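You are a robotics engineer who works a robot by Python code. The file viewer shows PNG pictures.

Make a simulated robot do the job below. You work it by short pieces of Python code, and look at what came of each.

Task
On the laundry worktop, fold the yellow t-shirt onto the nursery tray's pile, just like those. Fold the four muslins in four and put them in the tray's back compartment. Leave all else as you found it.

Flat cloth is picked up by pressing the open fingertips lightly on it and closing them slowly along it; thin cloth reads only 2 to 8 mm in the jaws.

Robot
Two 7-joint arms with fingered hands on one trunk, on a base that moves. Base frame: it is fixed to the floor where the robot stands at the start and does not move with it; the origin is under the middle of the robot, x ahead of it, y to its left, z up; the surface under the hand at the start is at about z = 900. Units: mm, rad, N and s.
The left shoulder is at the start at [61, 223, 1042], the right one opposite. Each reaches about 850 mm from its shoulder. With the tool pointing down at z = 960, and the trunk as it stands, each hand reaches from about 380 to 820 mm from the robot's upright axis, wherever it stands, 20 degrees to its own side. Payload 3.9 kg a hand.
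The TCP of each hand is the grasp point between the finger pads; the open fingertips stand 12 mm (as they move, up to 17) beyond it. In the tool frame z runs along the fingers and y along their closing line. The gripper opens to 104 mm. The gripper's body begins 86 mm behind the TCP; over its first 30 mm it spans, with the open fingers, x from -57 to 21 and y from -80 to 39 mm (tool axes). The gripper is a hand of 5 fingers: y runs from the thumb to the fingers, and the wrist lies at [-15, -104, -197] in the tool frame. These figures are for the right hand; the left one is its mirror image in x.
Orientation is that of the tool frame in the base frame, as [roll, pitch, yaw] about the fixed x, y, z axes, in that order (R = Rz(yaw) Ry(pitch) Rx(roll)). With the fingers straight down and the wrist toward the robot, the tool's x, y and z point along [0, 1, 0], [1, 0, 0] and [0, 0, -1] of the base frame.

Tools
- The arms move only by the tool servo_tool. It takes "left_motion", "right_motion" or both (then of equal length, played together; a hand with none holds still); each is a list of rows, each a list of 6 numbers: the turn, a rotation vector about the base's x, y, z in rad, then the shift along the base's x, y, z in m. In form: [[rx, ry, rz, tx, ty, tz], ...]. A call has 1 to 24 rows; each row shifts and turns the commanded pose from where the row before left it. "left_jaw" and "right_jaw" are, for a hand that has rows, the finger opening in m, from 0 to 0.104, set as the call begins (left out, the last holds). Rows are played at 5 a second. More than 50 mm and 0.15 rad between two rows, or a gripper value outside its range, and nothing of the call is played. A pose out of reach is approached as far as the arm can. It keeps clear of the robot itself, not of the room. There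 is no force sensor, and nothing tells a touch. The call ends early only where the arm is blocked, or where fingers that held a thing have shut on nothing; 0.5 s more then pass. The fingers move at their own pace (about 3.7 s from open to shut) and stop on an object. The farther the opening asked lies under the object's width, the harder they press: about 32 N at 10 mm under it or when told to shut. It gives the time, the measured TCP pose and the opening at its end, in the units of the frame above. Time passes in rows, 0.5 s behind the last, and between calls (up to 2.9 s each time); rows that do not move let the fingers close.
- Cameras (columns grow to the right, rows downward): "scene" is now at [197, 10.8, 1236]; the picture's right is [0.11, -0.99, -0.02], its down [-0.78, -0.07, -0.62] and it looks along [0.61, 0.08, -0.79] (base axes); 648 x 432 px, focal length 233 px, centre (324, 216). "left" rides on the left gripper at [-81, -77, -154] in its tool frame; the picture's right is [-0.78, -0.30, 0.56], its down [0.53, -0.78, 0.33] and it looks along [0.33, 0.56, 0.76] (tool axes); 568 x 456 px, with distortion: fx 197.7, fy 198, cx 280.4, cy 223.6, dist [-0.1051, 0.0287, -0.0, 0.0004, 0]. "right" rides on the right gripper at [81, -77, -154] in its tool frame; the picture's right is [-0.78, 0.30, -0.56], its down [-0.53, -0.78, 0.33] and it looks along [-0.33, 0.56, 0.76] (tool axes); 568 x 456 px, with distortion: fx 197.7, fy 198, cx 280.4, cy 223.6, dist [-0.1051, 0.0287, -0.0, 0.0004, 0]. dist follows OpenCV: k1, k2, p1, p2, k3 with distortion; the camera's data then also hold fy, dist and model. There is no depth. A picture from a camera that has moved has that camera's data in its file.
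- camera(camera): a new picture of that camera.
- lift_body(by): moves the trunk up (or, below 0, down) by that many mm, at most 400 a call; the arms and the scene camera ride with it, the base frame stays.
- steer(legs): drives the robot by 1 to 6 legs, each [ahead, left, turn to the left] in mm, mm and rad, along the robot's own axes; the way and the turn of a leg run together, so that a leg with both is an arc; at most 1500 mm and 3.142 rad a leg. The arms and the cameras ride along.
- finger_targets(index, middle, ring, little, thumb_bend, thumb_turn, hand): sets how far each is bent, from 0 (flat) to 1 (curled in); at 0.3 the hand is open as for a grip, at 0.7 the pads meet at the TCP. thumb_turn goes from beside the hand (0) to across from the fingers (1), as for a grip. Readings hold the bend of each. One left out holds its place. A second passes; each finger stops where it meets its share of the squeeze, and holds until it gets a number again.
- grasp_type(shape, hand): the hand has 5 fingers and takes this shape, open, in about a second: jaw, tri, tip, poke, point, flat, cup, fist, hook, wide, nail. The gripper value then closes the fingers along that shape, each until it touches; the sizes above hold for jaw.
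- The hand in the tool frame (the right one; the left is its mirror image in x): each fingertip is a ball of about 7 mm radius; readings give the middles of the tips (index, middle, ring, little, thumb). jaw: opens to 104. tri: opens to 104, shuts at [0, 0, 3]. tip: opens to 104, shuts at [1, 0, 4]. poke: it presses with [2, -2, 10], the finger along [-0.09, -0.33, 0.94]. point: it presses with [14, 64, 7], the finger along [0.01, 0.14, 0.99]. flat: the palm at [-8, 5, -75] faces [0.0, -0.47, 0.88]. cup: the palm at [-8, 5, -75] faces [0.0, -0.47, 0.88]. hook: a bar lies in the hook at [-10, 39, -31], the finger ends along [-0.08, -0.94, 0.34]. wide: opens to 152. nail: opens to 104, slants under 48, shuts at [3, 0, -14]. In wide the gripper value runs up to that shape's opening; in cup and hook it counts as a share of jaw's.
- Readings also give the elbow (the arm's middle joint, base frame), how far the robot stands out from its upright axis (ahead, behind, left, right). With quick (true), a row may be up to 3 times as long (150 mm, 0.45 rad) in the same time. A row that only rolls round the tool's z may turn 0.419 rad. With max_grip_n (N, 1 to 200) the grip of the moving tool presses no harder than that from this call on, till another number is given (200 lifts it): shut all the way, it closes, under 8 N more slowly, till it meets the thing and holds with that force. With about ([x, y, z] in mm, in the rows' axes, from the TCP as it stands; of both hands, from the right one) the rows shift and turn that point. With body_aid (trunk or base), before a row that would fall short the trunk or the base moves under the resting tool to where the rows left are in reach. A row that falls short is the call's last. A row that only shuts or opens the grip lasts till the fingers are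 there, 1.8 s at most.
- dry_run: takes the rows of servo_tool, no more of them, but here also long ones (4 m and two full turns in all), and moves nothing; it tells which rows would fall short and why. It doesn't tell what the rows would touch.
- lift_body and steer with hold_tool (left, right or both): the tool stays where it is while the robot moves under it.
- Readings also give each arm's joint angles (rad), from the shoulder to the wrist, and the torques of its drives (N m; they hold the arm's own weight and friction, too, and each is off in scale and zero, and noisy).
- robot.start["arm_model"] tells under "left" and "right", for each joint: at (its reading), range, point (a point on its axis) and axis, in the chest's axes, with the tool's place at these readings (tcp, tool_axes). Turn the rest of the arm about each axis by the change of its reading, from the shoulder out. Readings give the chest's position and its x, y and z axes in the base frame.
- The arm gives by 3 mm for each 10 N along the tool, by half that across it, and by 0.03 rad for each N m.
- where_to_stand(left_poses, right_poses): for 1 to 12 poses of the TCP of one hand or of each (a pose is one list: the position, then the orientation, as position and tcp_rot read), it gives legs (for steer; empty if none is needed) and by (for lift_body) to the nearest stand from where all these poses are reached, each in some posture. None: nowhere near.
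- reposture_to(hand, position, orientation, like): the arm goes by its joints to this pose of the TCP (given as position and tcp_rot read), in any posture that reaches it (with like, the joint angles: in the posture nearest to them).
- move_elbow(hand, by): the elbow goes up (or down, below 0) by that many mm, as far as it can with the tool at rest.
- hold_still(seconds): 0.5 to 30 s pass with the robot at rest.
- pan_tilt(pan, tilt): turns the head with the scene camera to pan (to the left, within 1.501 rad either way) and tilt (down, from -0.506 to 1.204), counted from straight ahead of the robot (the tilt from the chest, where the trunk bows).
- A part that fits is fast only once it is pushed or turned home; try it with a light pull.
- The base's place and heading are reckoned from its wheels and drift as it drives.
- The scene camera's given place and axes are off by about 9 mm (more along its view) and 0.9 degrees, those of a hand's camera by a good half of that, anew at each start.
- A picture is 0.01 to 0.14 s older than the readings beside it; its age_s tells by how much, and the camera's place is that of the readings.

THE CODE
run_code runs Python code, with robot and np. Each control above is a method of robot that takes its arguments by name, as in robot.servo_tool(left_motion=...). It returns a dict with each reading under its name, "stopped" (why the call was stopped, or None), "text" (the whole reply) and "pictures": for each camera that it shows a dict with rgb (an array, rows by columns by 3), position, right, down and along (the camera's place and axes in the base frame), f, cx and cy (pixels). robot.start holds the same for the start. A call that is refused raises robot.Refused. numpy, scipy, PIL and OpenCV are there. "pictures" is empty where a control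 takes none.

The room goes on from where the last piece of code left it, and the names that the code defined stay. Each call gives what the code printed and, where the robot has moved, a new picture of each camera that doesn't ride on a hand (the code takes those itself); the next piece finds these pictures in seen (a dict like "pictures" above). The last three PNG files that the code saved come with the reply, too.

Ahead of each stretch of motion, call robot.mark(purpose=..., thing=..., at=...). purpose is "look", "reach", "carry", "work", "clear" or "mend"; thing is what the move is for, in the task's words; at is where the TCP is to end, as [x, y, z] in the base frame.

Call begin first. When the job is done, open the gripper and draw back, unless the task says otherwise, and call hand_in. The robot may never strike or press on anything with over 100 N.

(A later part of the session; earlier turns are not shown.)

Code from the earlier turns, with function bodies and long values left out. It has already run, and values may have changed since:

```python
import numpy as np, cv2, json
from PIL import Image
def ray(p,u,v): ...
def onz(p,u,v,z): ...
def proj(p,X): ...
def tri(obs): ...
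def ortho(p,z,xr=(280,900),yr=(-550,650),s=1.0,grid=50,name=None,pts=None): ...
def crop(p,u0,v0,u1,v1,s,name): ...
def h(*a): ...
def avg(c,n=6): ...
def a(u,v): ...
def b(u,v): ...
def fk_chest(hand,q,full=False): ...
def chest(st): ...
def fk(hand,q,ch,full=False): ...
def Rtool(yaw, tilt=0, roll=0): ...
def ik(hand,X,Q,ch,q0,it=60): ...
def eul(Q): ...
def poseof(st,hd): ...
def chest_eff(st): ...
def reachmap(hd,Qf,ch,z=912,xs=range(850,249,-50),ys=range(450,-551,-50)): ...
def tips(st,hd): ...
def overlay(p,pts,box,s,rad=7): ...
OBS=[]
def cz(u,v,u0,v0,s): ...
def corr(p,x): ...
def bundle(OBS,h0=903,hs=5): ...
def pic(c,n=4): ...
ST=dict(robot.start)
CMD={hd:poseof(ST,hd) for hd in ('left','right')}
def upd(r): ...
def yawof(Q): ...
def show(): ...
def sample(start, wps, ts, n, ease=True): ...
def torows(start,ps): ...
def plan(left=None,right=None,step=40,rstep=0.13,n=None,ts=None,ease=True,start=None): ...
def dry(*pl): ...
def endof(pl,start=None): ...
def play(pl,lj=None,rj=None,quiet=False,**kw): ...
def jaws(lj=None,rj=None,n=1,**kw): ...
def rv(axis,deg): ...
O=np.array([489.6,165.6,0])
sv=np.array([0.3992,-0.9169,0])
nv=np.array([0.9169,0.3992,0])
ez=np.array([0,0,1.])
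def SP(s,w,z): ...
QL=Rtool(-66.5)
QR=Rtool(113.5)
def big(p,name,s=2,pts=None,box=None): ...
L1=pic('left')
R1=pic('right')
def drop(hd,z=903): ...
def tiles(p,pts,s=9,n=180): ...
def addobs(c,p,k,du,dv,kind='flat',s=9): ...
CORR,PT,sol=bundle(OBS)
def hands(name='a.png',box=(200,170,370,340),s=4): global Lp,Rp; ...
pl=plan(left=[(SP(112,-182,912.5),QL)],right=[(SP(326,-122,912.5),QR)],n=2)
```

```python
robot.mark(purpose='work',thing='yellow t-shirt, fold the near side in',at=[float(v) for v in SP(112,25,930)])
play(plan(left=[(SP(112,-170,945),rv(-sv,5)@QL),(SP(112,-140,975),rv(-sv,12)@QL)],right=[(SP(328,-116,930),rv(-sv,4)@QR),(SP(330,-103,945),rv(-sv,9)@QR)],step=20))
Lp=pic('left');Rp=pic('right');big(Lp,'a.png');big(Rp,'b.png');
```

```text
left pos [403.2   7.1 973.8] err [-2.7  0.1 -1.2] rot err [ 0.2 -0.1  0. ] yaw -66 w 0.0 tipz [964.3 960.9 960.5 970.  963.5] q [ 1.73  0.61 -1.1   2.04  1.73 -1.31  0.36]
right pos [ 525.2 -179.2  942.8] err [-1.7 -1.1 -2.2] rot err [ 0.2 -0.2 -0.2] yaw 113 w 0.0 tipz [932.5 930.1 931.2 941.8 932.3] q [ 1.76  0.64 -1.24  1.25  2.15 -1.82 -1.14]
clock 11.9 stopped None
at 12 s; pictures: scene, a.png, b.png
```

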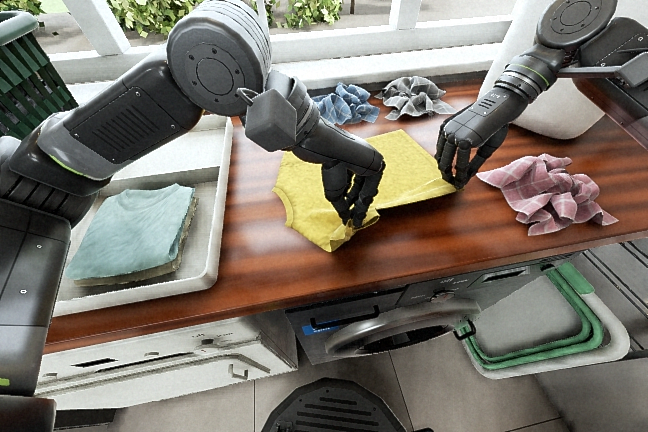

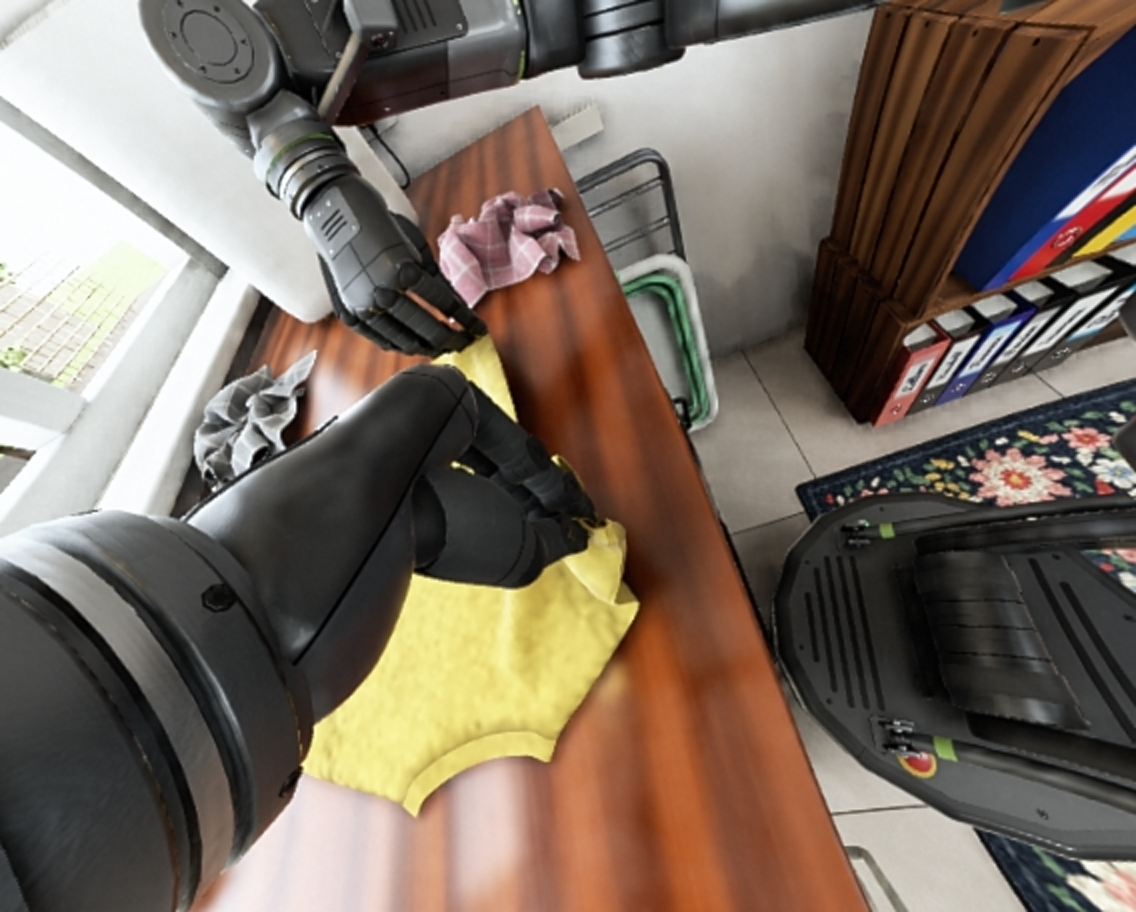

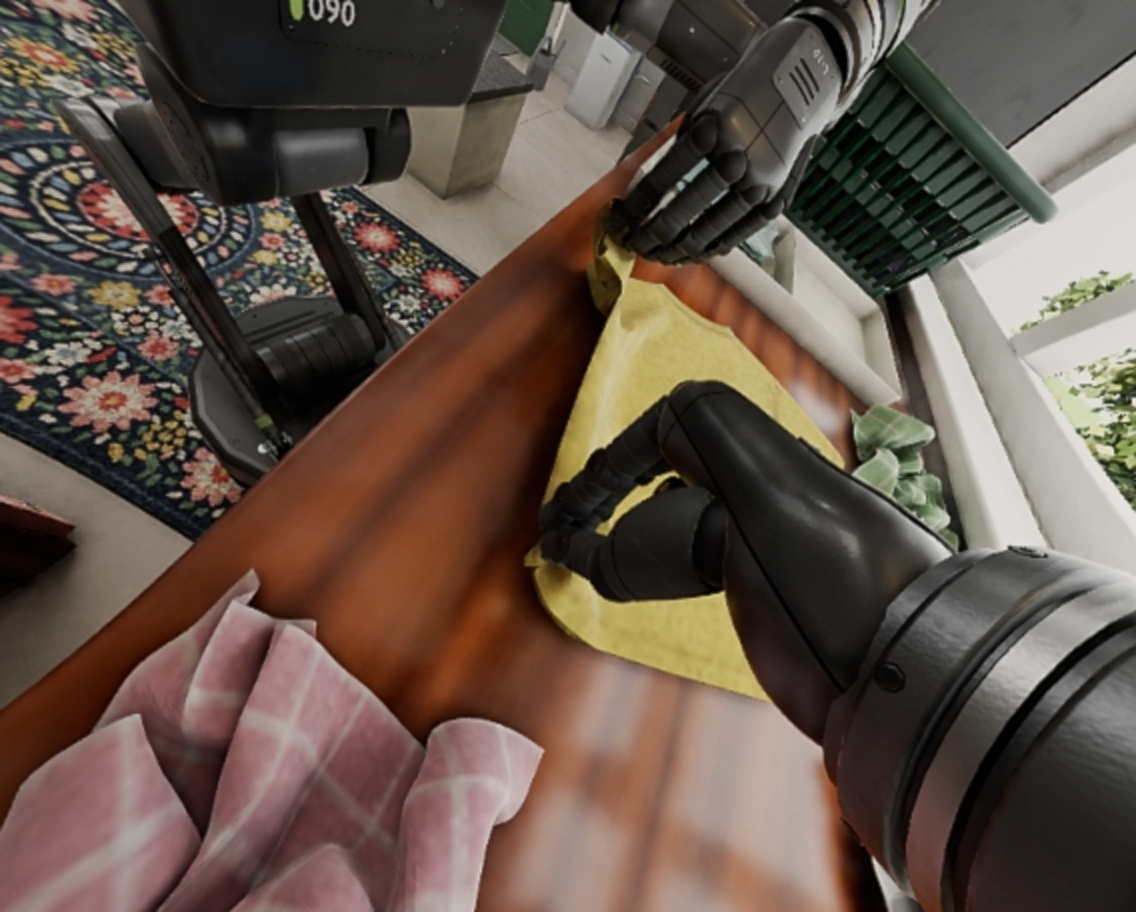

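```python
pl=plan(left=[(SP(112,-75,995),rv(-sv,20)@QL),(SP(112,-20,975),rv(-sv,28)@QL),(SP(112,12,945),rv(-sv,35)@QL)],right=[(SP(332,-78,955),rv(-sv,14)@QR),(SP(332,-55,948),rv(-sv,18)@QR),(SP(332,-42,936),rv(-sv,22)@QR)],step=22)
if dry(pl): play(pl)
def orthoF(p,z,org,e1,e2,r1,r2,s=2,grid=25,name=None,pts=None):
    # picture right = e1, up = e2
    W=int((r1[1]-r1[0])*s);H=int((r2[1]-r2[0])*s)
    A,B=np.meshgrid(r1[0]+np.arange(W)/s,r2[1]-np.arange(H)/s)
    X=np.array([org[0],org[1],z])+A[...,None]*e1+B[...,None]*e2
    uv=np.nan_to_num(proj(p,X),nan=-10).astype(np.float32)
    im=cv2.remap(np.ascontiguousarray(p['rgb']),uv[...,0],uv[...,1],cv2.INTER_CUBIC)
    if grid:
        ov=im.copy();tx=[]
        for v in range(int(np.ceil(r1[0]/grid)*grid),int(r1[1])+1,grid):
            c=int((v-r1[0])*s);cv2.line(ov,(c,0),(c,H),(0,120,255),1);tx.append((v,(c+2,H-4)))
        for v in range(int(np.ceil(r2[0]/grid)*grid),int(r2[1])+1,grid):
            c=int((r2[1]-v)*s);cv2.line(ov,(0,c),(W,c),(0,120,255),1);tx.append((v,(2,c-2)))
        im=cv2.addWeighted(im,0.75,ov,0.25,0)
        for v,xy in tx: cv2.putText(im,str(v),xy,0,0.42,(0,255,255),1)
    for q in (pts if pts is not None else []):
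        d=np.array(q[:2])-org[:2];cv2.drawMarker(im,(int((d@e1[:2]-r1[0])*s),int((r2[1]-d@e2[:2])*s)),(255,0,255),cv2.MARKER_CROSS,12,1)
    if name: Image.fromarray(im).save(name)
    return im
def shirtview(p,z=906,name=None,s=2): return orthoF(p,z,O,sv,nv,(-50,425),(-150,240),s=s,name=name)
Sp=pic('scene');Lp=pic('left');Rp=pic('right')
shirtview(Sp,name='a.png');Image.fromarray(np.hstack([shirtview(Lp,s=1.5),shirtview(Rp,s=1.5)])).save('b.png')
Image.fromarray(np.hstack([big(Lp,None,3,box=(150,120,400,420)),big(Rp,None,3,box=(170,120,420,420))])).save('c.png')
```

```text
DRY 10 rows: right hand would fall short: row 8, 9 (row 8: joint 6 at its end (1 is at the shoulder); short by 6.0 mm and 0.035 rad; no clear posture reaches the last pose from here; it does with the base 100.0 mm ahead and 0.0 to the left; it does with the tool turned by [0.209, -0.489, 0.0] rad about the base axes; with body_aid the robot looks for a place from which the rows are in reach)
at 12 s; pictures: scene, a.png, b.png, c.png
```

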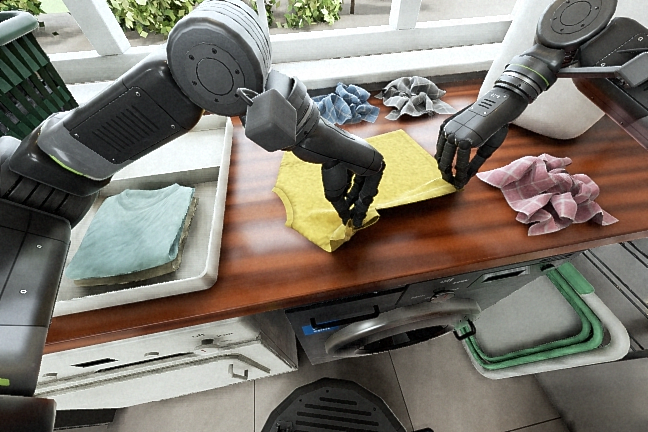

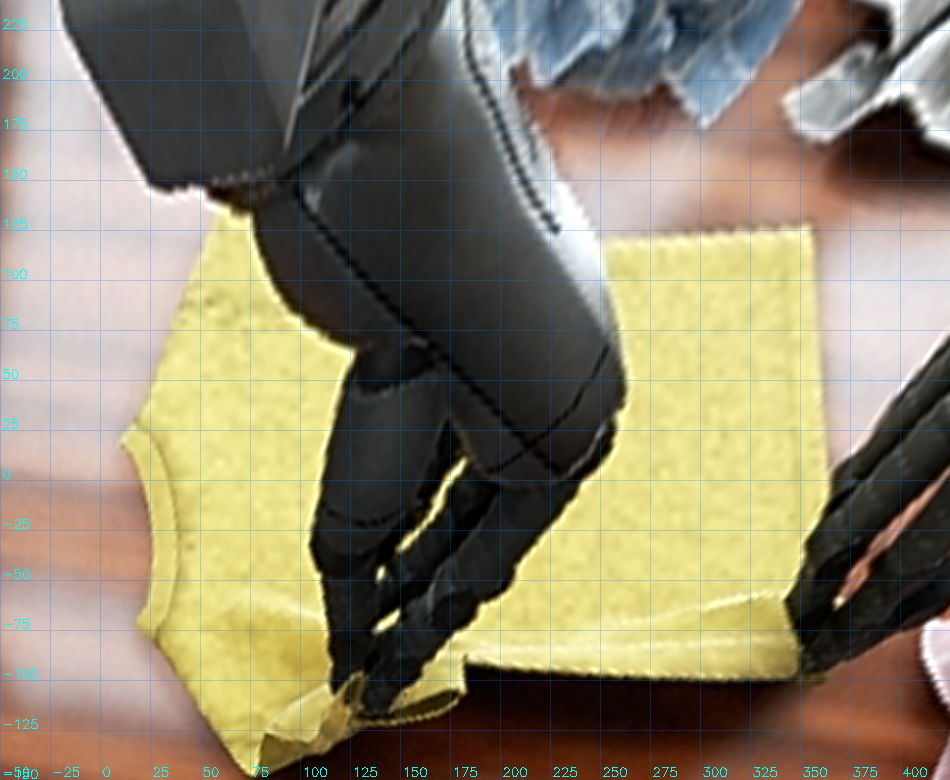

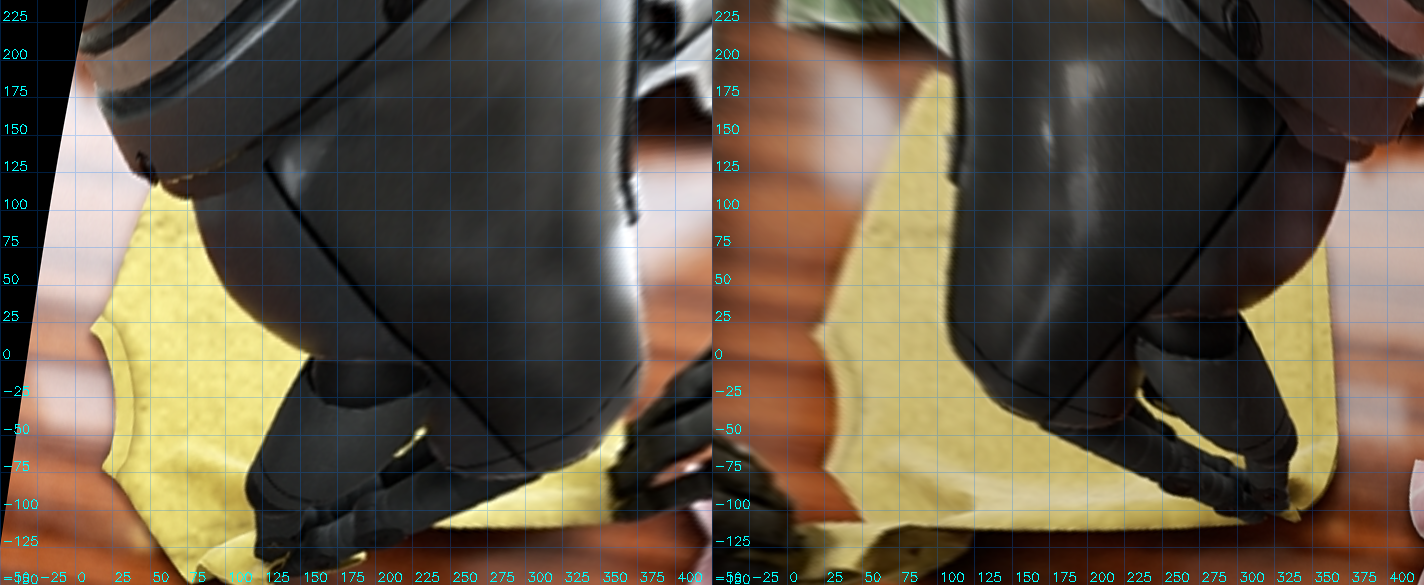

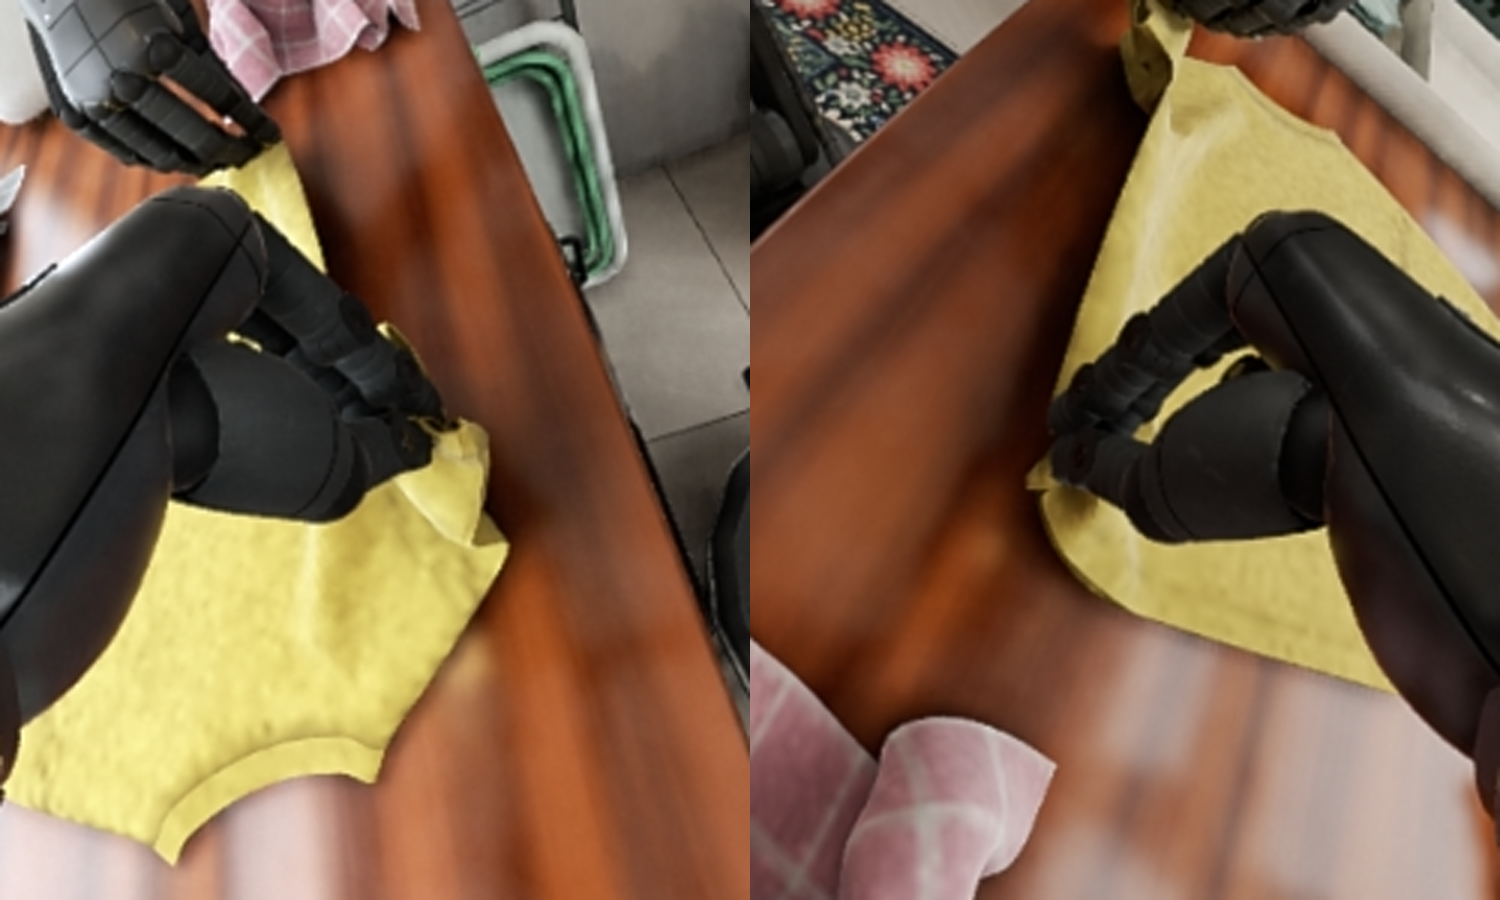

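```python
for lean in (18,15,12):
    pl=plan(left=[(SP(114,-95,1000),rv(-sv,20)@QL),(SP(113,-35,985),rv(-sv,30)@QL),(SP(112,-2,948),rv(-sv,38)@QL)],right=[(SP(333,-82,956),rv(-sv,11)@QR),(SP(333,-58,950),rv(-sv,lean-1)@QR),(SP(333,-42,935),rv(-sv,lean)@QR)],step=20)
    if dry(pl): play(pl);break
def look3(z=906):
    global Sp,Lp,Rp
    Sp=pic('scene');Lp=pic('left');Rp=pic('right')
    shirtview(Sp,z,name='a.png');Image.fromarray(np.hstack([shirtview(Lp,z,s=1.5),shirtview(Rp,z,s=1.5)])).save('b.png')
    Image.fromarray(np.hstack([big(Lp,None,3,box=(180,120,430,420)),big(Rp,None,3,box=(150,120,400,420))])).save('c.png')
look3()
```

```text
DRY 10 rows: right hand would fall short: row 9 (row 9: joint 6 at its end (1 is at the shoulder); short by 7.0 mm and 0.0 rad; the last pose is in reach with the trunk moved by -50.0 mm; with body_aid the robot looks for a place from which the rows are in reach)
DRY 10 rows: every row is in reach
left pos [529.6  62.5 947.2] err [-2.9  0.4 -0.8] rot err [ 0.2 -0.1  0.1] yaw -66 w 0.0 tipz [941.3 929.4 922.8 924.  936.9] q [ 1.58  0.53 -1.06  1.28  2.09 -1.5  -0.15]
right pos [ 581.5 -157.1  933.1] err [-2.5 -0.6 -1.9] rot err [ 0.2  0.1 -0.1] yaw 113 w 0.0 tipz [923.6 919.6 918.6 927.4 922.8] q [ 1.87  0.35 -1.49  0.71  2.23 -1.92 -1.35]
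clock 15.1 stopped None
at 15 s; pictures: scene, a.png, b.png, c.png
```

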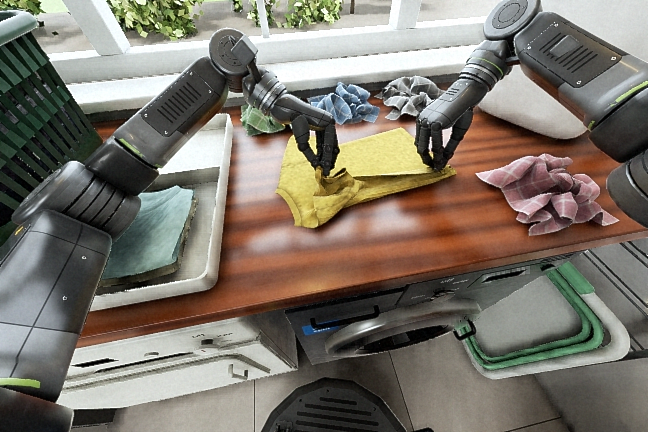

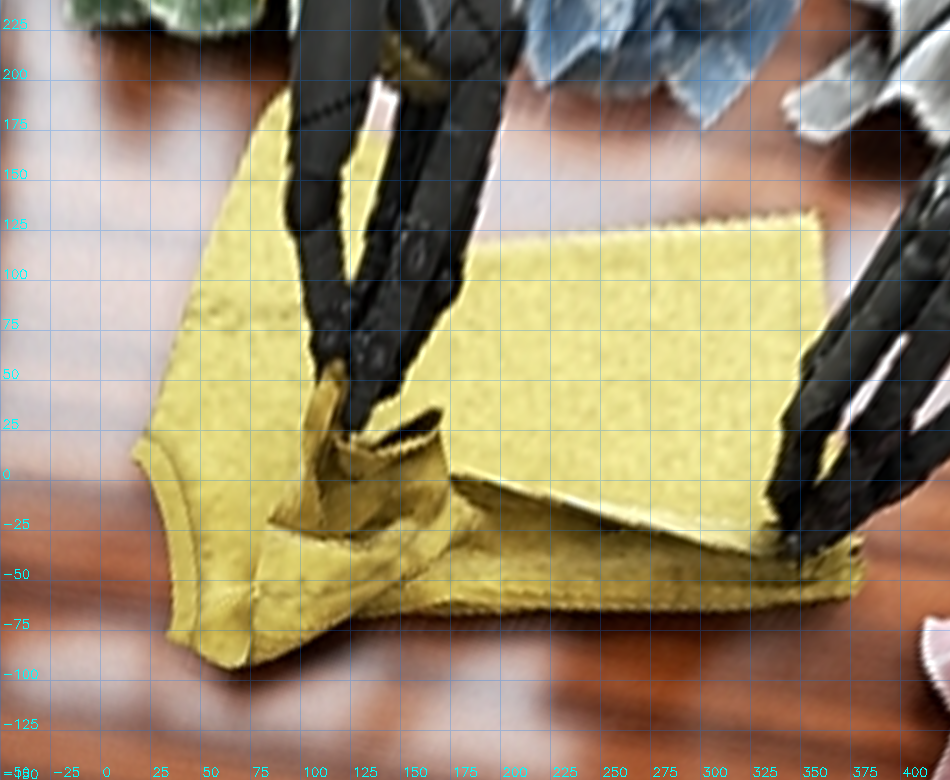

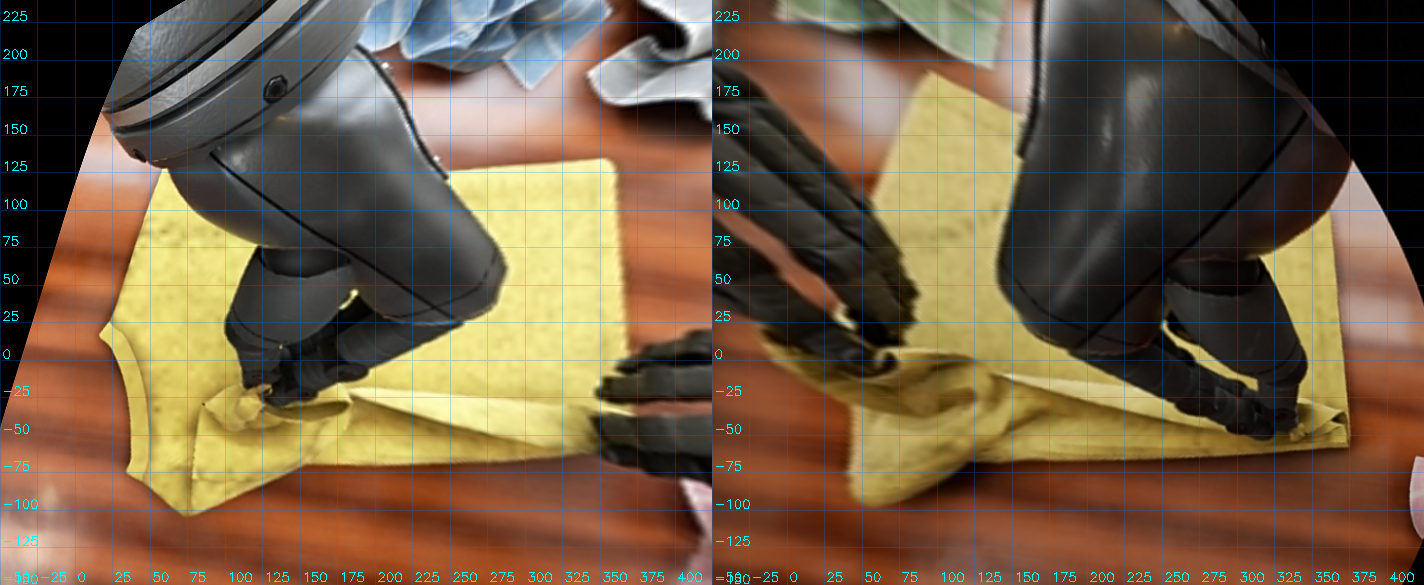

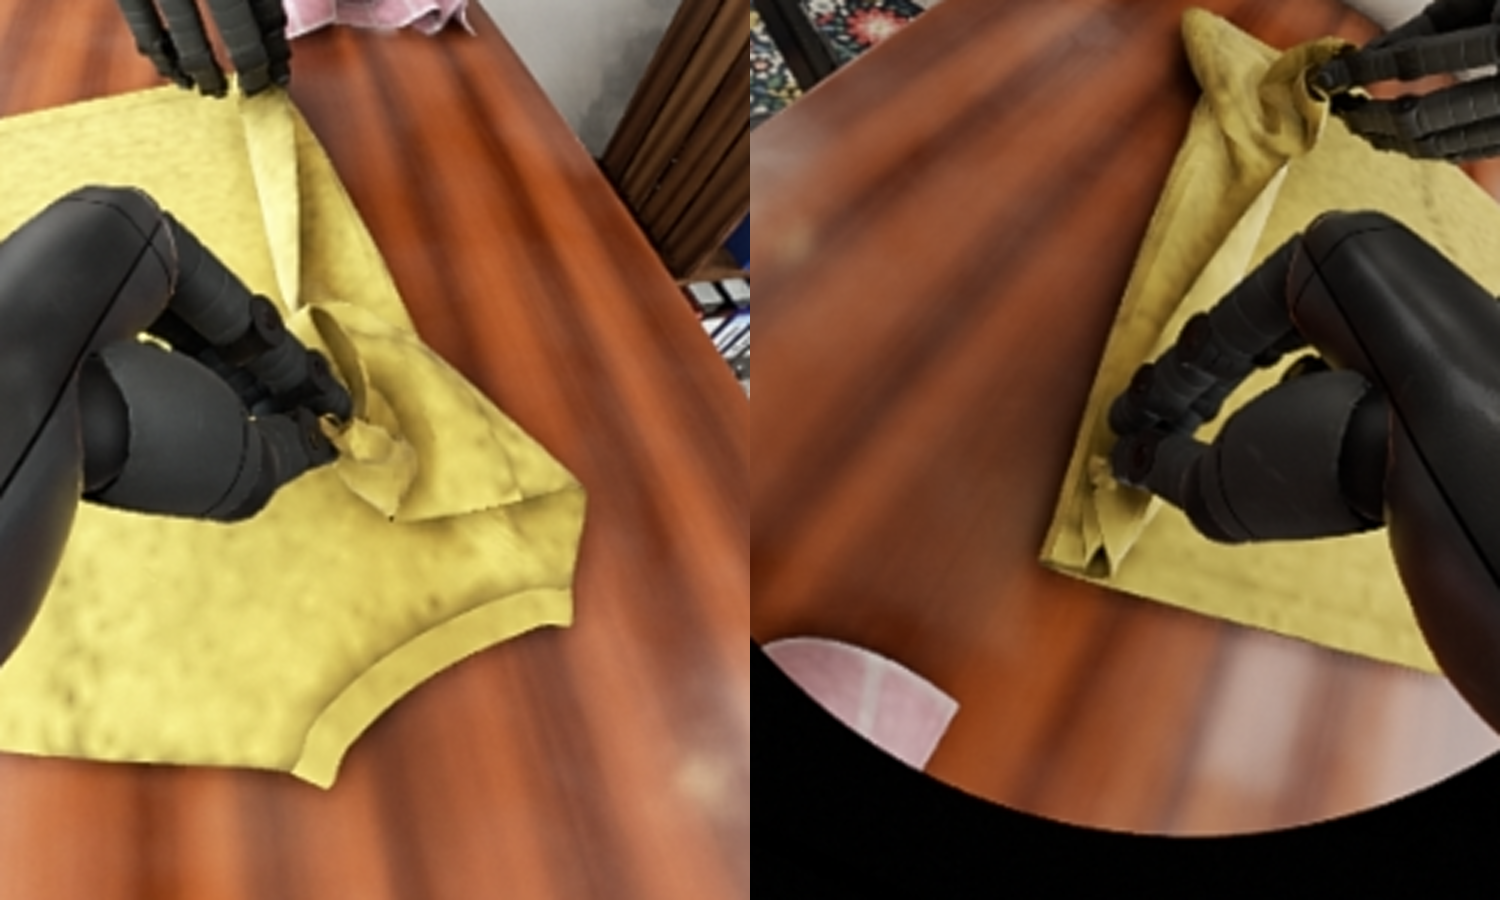

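```python
QL2=rv(ez,-28)@rv(-sv,42)@QL
pl=plan(left=[(SP(108,-4,955),rv(ez,-14)@rv(-sv,41)@QL),(SP(105,0,945),QL2)],right=[(SP(331,-55,947),rv(-sv,16)@QR),(SP(331,-68,938),rv(-sv,22)@QR)],step=12,rstep=0.1)
if dry(pl): play(pl)
look3()
```

```text
DRY 6 rows: every row is in reach
left pos [530.2  70.3 945.3] err [-1.3  1.   0.3] rot err [-0.1  0.3  0.2] yaw -94 w 0.0 tipz [940.  927.6 919.3 919.  934.8] q [ 1.74  0.24 -1.28  0.74  2.3  -1.93 -0.65]
right pos [ 558.  -165.7  937.4] err [-1.4 -0.7 -0.6] rot err [ 0.3  0.1 -0.6] yaw 113 w 0.0 tipz [928.8 923.  919.7 926.4 927.4] q [ 1.96  0.37 -1.77  0.76  2.48 -1.92 -1.32]
clock 16.9 stopped None
at 17 s; pictures: scene, a.png, b.png, c.png
```

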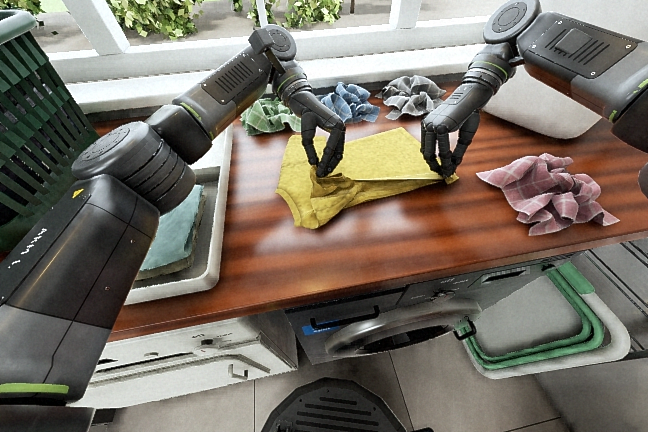

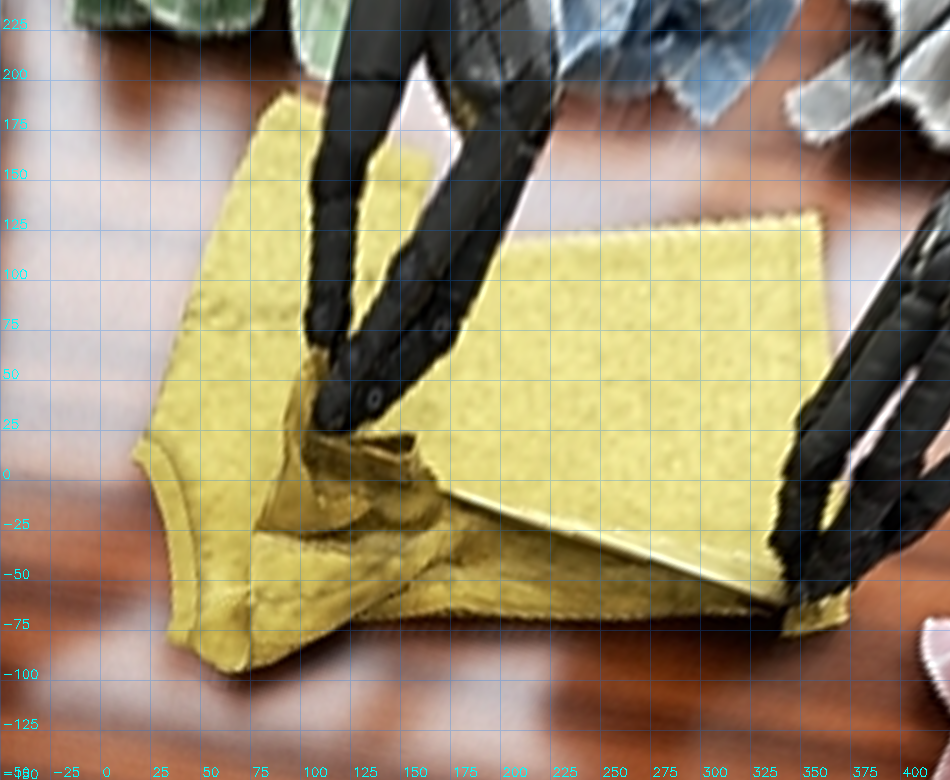

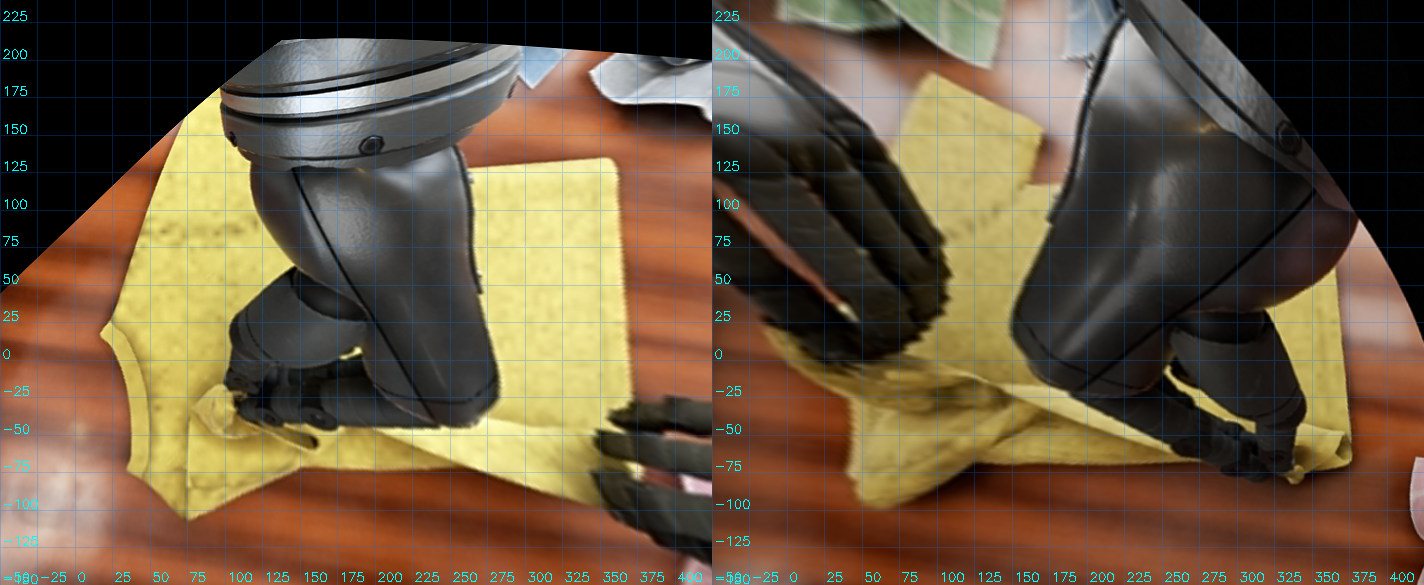

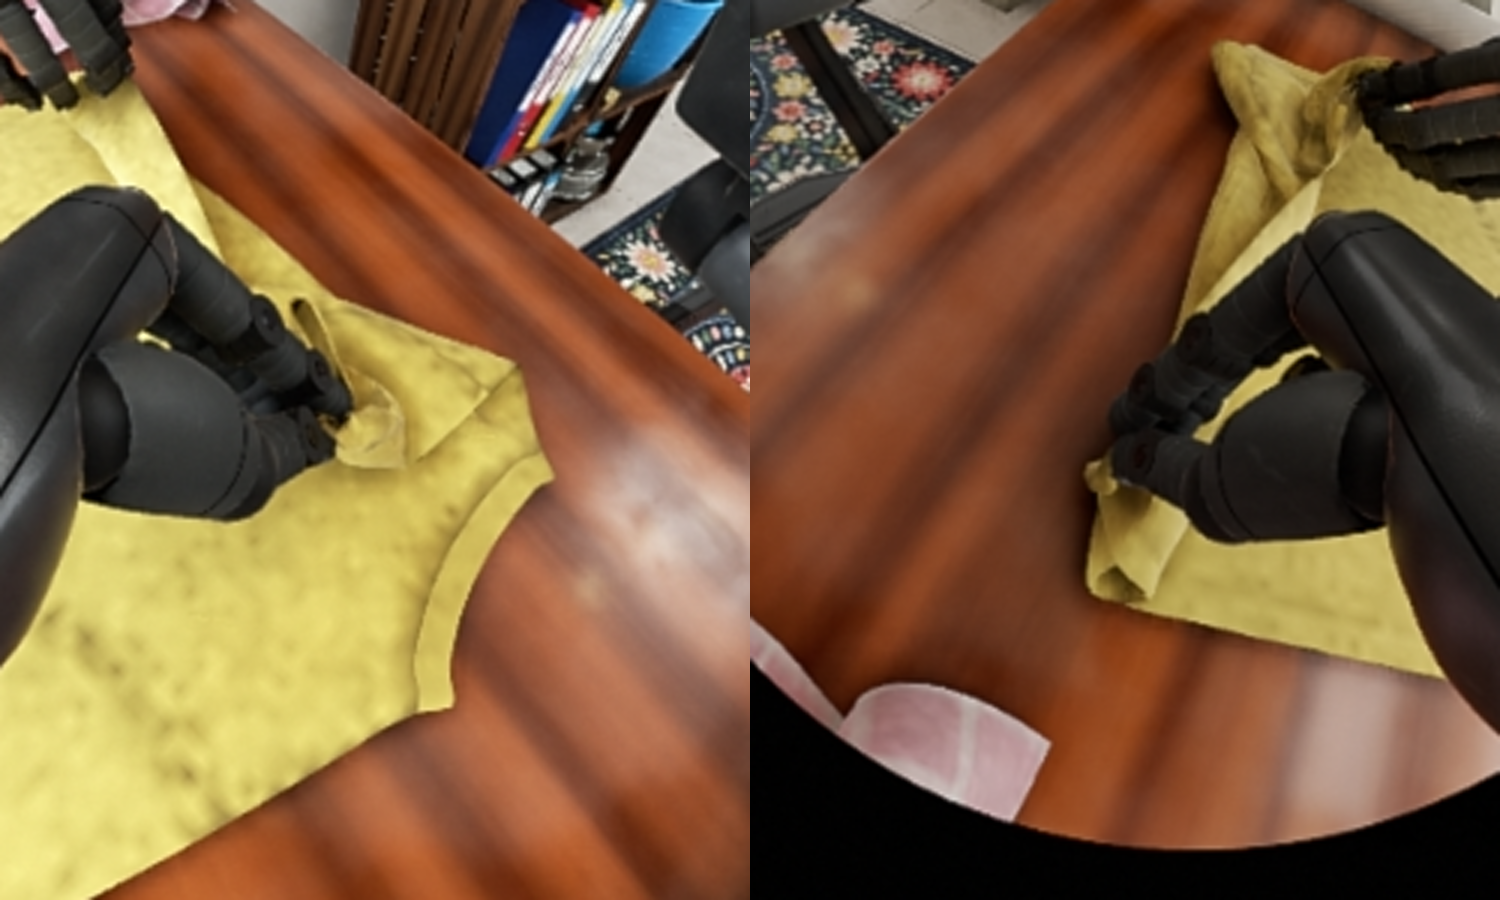

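```python
robot.mark(purpose='clear',thing='yellow t-shirt, near hem corner',at=[float(v) for v in SP(335,10,985)])
x=CMD['right']
pl=plan(right=[(SP(331,-60,938),rv(-sv,20)@QR),(SP(331,-40,960),rv(-sv,12)@QR),(SP(335,10,985),rv(-sv,-5)@QR)],step=14)
for hd in pl[0]:
    pl[0][hd][:0]=[x]*2; pl[1][hd][:0]=[[0.]*6]*2
if dry(pl): play(pl,rj=30)
look3()
```

```text
DRY 11 rows: every row is in reach
left pos [529.7  69.5 944.4] err [-1.8  0.2 -0.6] rot err [0.  0.4 0.2] yaw -94 w 0.0 tipz [939.1 926.7 918.4 918.  933.9] q [ 1.74  0.24 -1.28  0.75  2.3  -1.93 -0.64]
right pos [ 630.1 -138.6  983. ] err [-2.4 -1.  -2. ] rot err [ 0.3  0.6 -0.1] yaw 113 w 30.4 tipz [971.5 973.3 978.  991.8 972.8] q [ 2.03  0.37 -1.64  0.73  2.38 -1.69 -1.54]
clock 20.6 stopped None
at 21 s; pictures: scene, a.png, b.png, c.png
```

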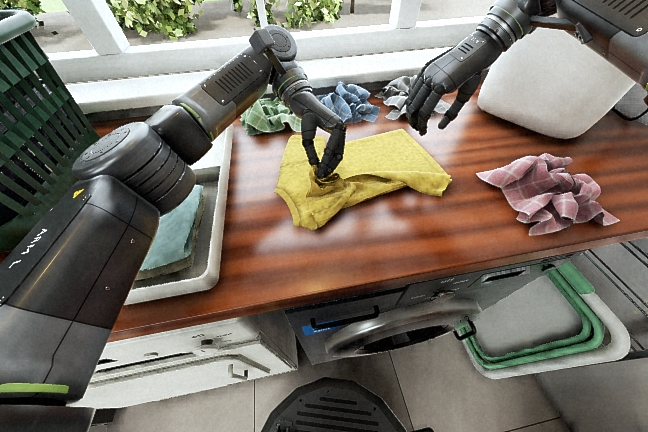

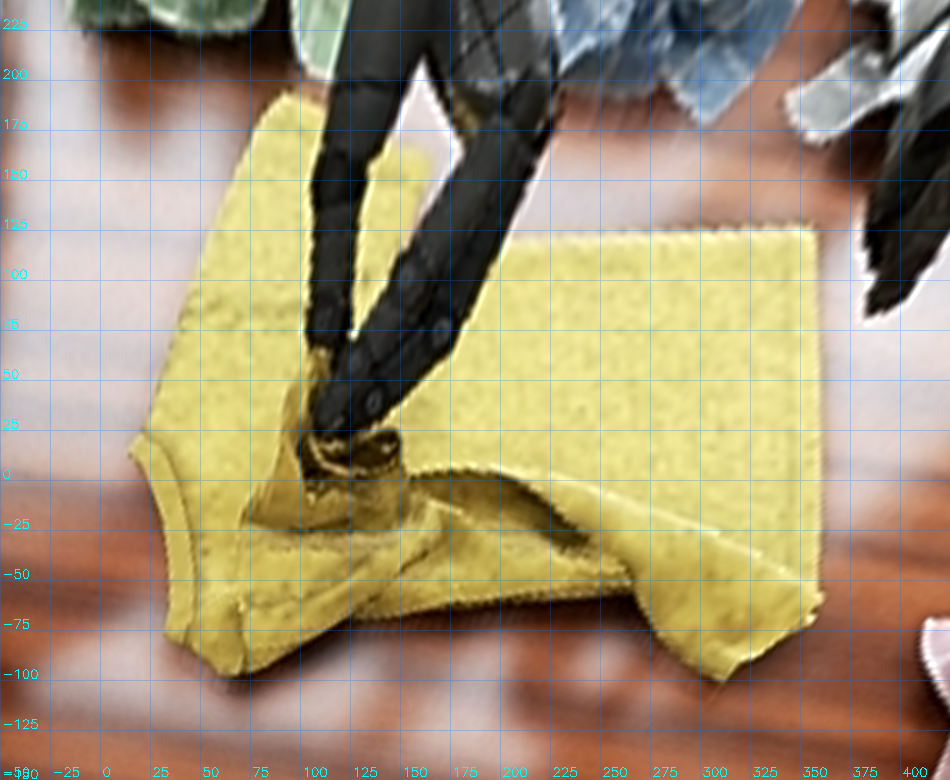

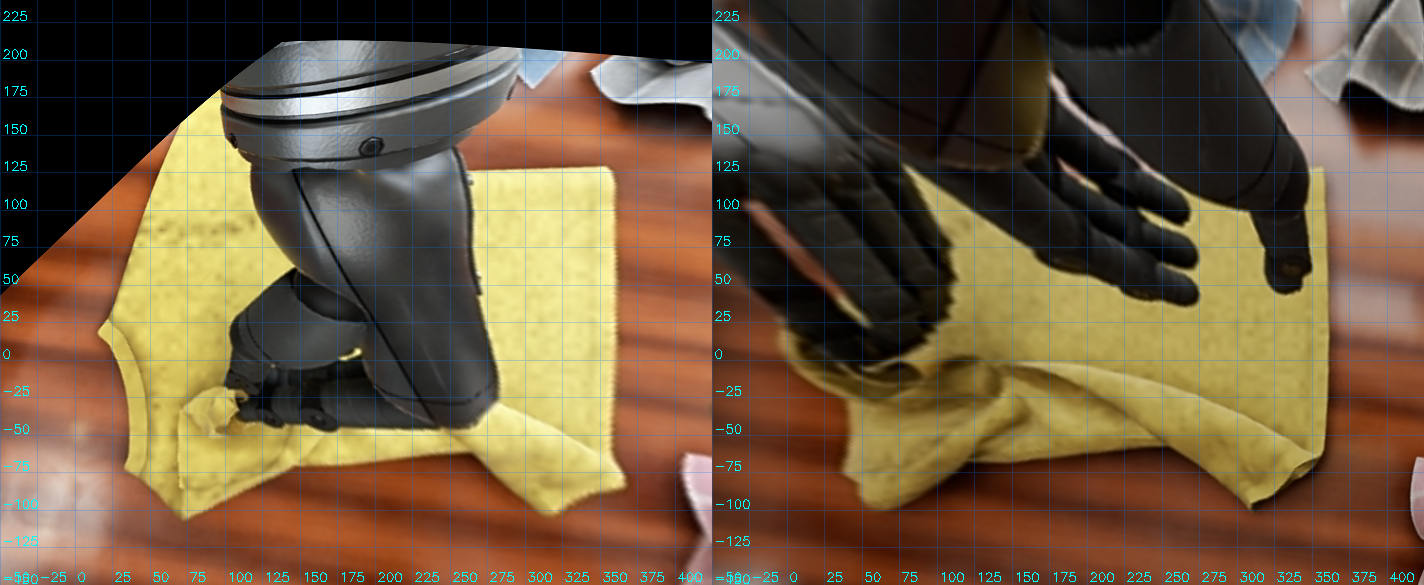

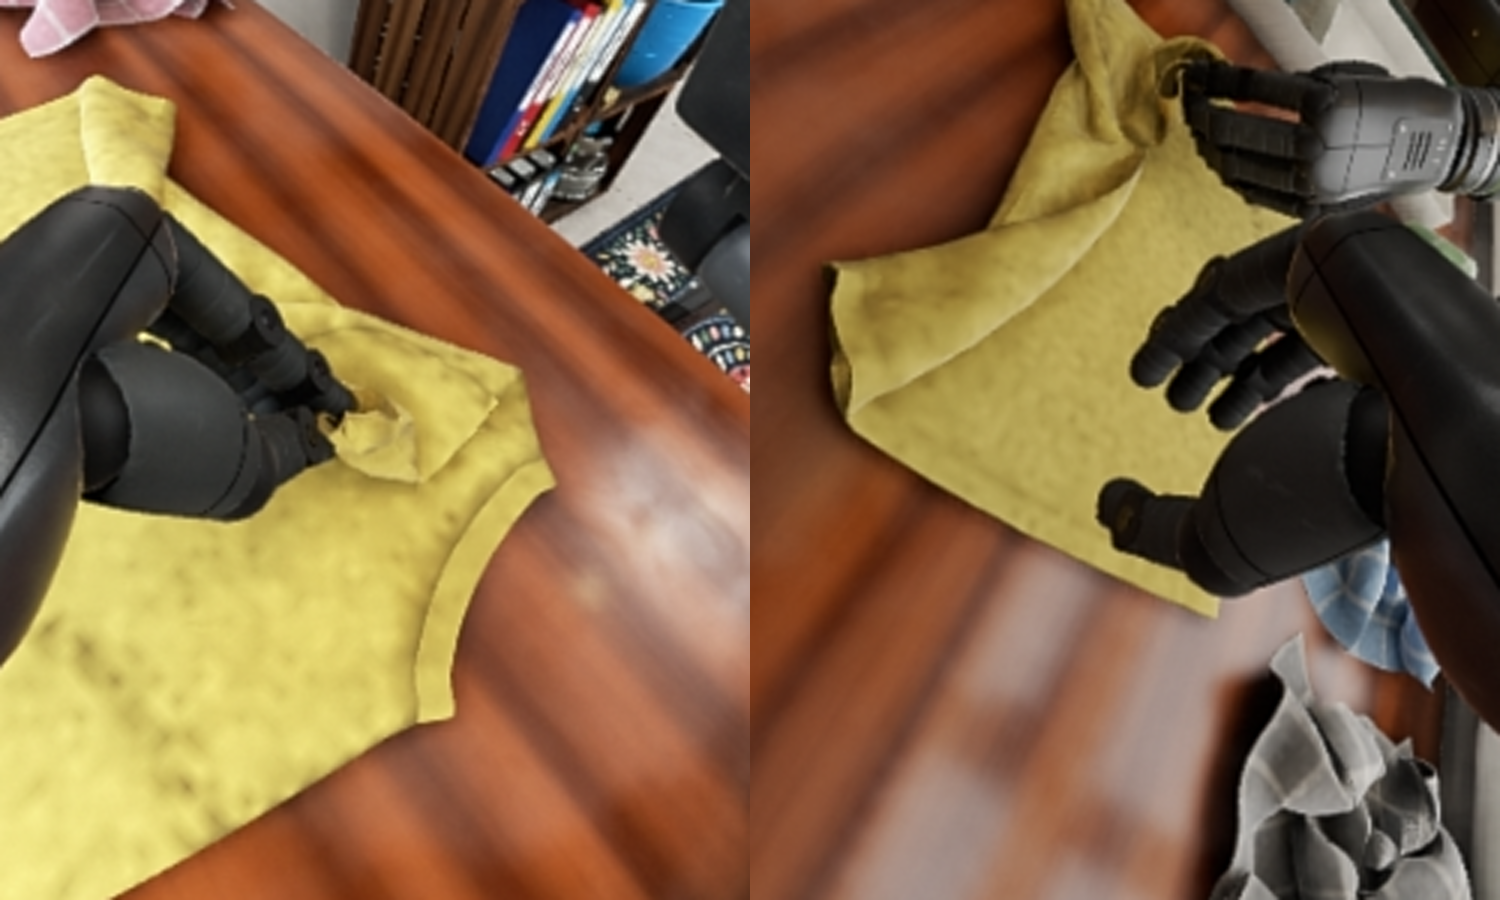

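```python
def sw(X): return np.array([(X-O)@sv,(X-O)@nv,X[2]]).round(0)
def zoom(p,box,s,gamma=0.8,step=10):
    u0,v0,u1,v1=box
    im=cv2.resize(p['rgb'][v0:v1,u0:u1],None,fx=s,fy=s,interpolation=cv2.INTER_CUBIC)
    im=(255*(im/255.)**gamma).astype(np.uint8)
    for u in range(int(np.ceil(u0/step)*step),u1,step):
        c=int((u-u0+.5)*s);cv2.line(im,(c,0),(c,6),(0,255,255),1);cv2.putText(im,str(u),(c-10,18),0,0.35,(0,255,255),1)
    for v in range(int(np.ceil(v0/step)*step),v1,step):
        c=int((v-v0+.5)*s);cv2.line(im,(0,c),(6,c),(0,255,255),1);cv2.putText(im,str(v),(8,c+4),0,0.35,(0,255,255),1)
    return im
def save(im,name): Image.fromarray(im).save(name)
save(zoom(Sp,(265,125,465,240),7),'a.png');save(zoom(Rp,(165,110,335,300),6),'b.png');save(zoom(Lp,(180,130,380,290),6),'c.png')
```

```text
at 21 s; pictures: a.png, b.png, c.png
```

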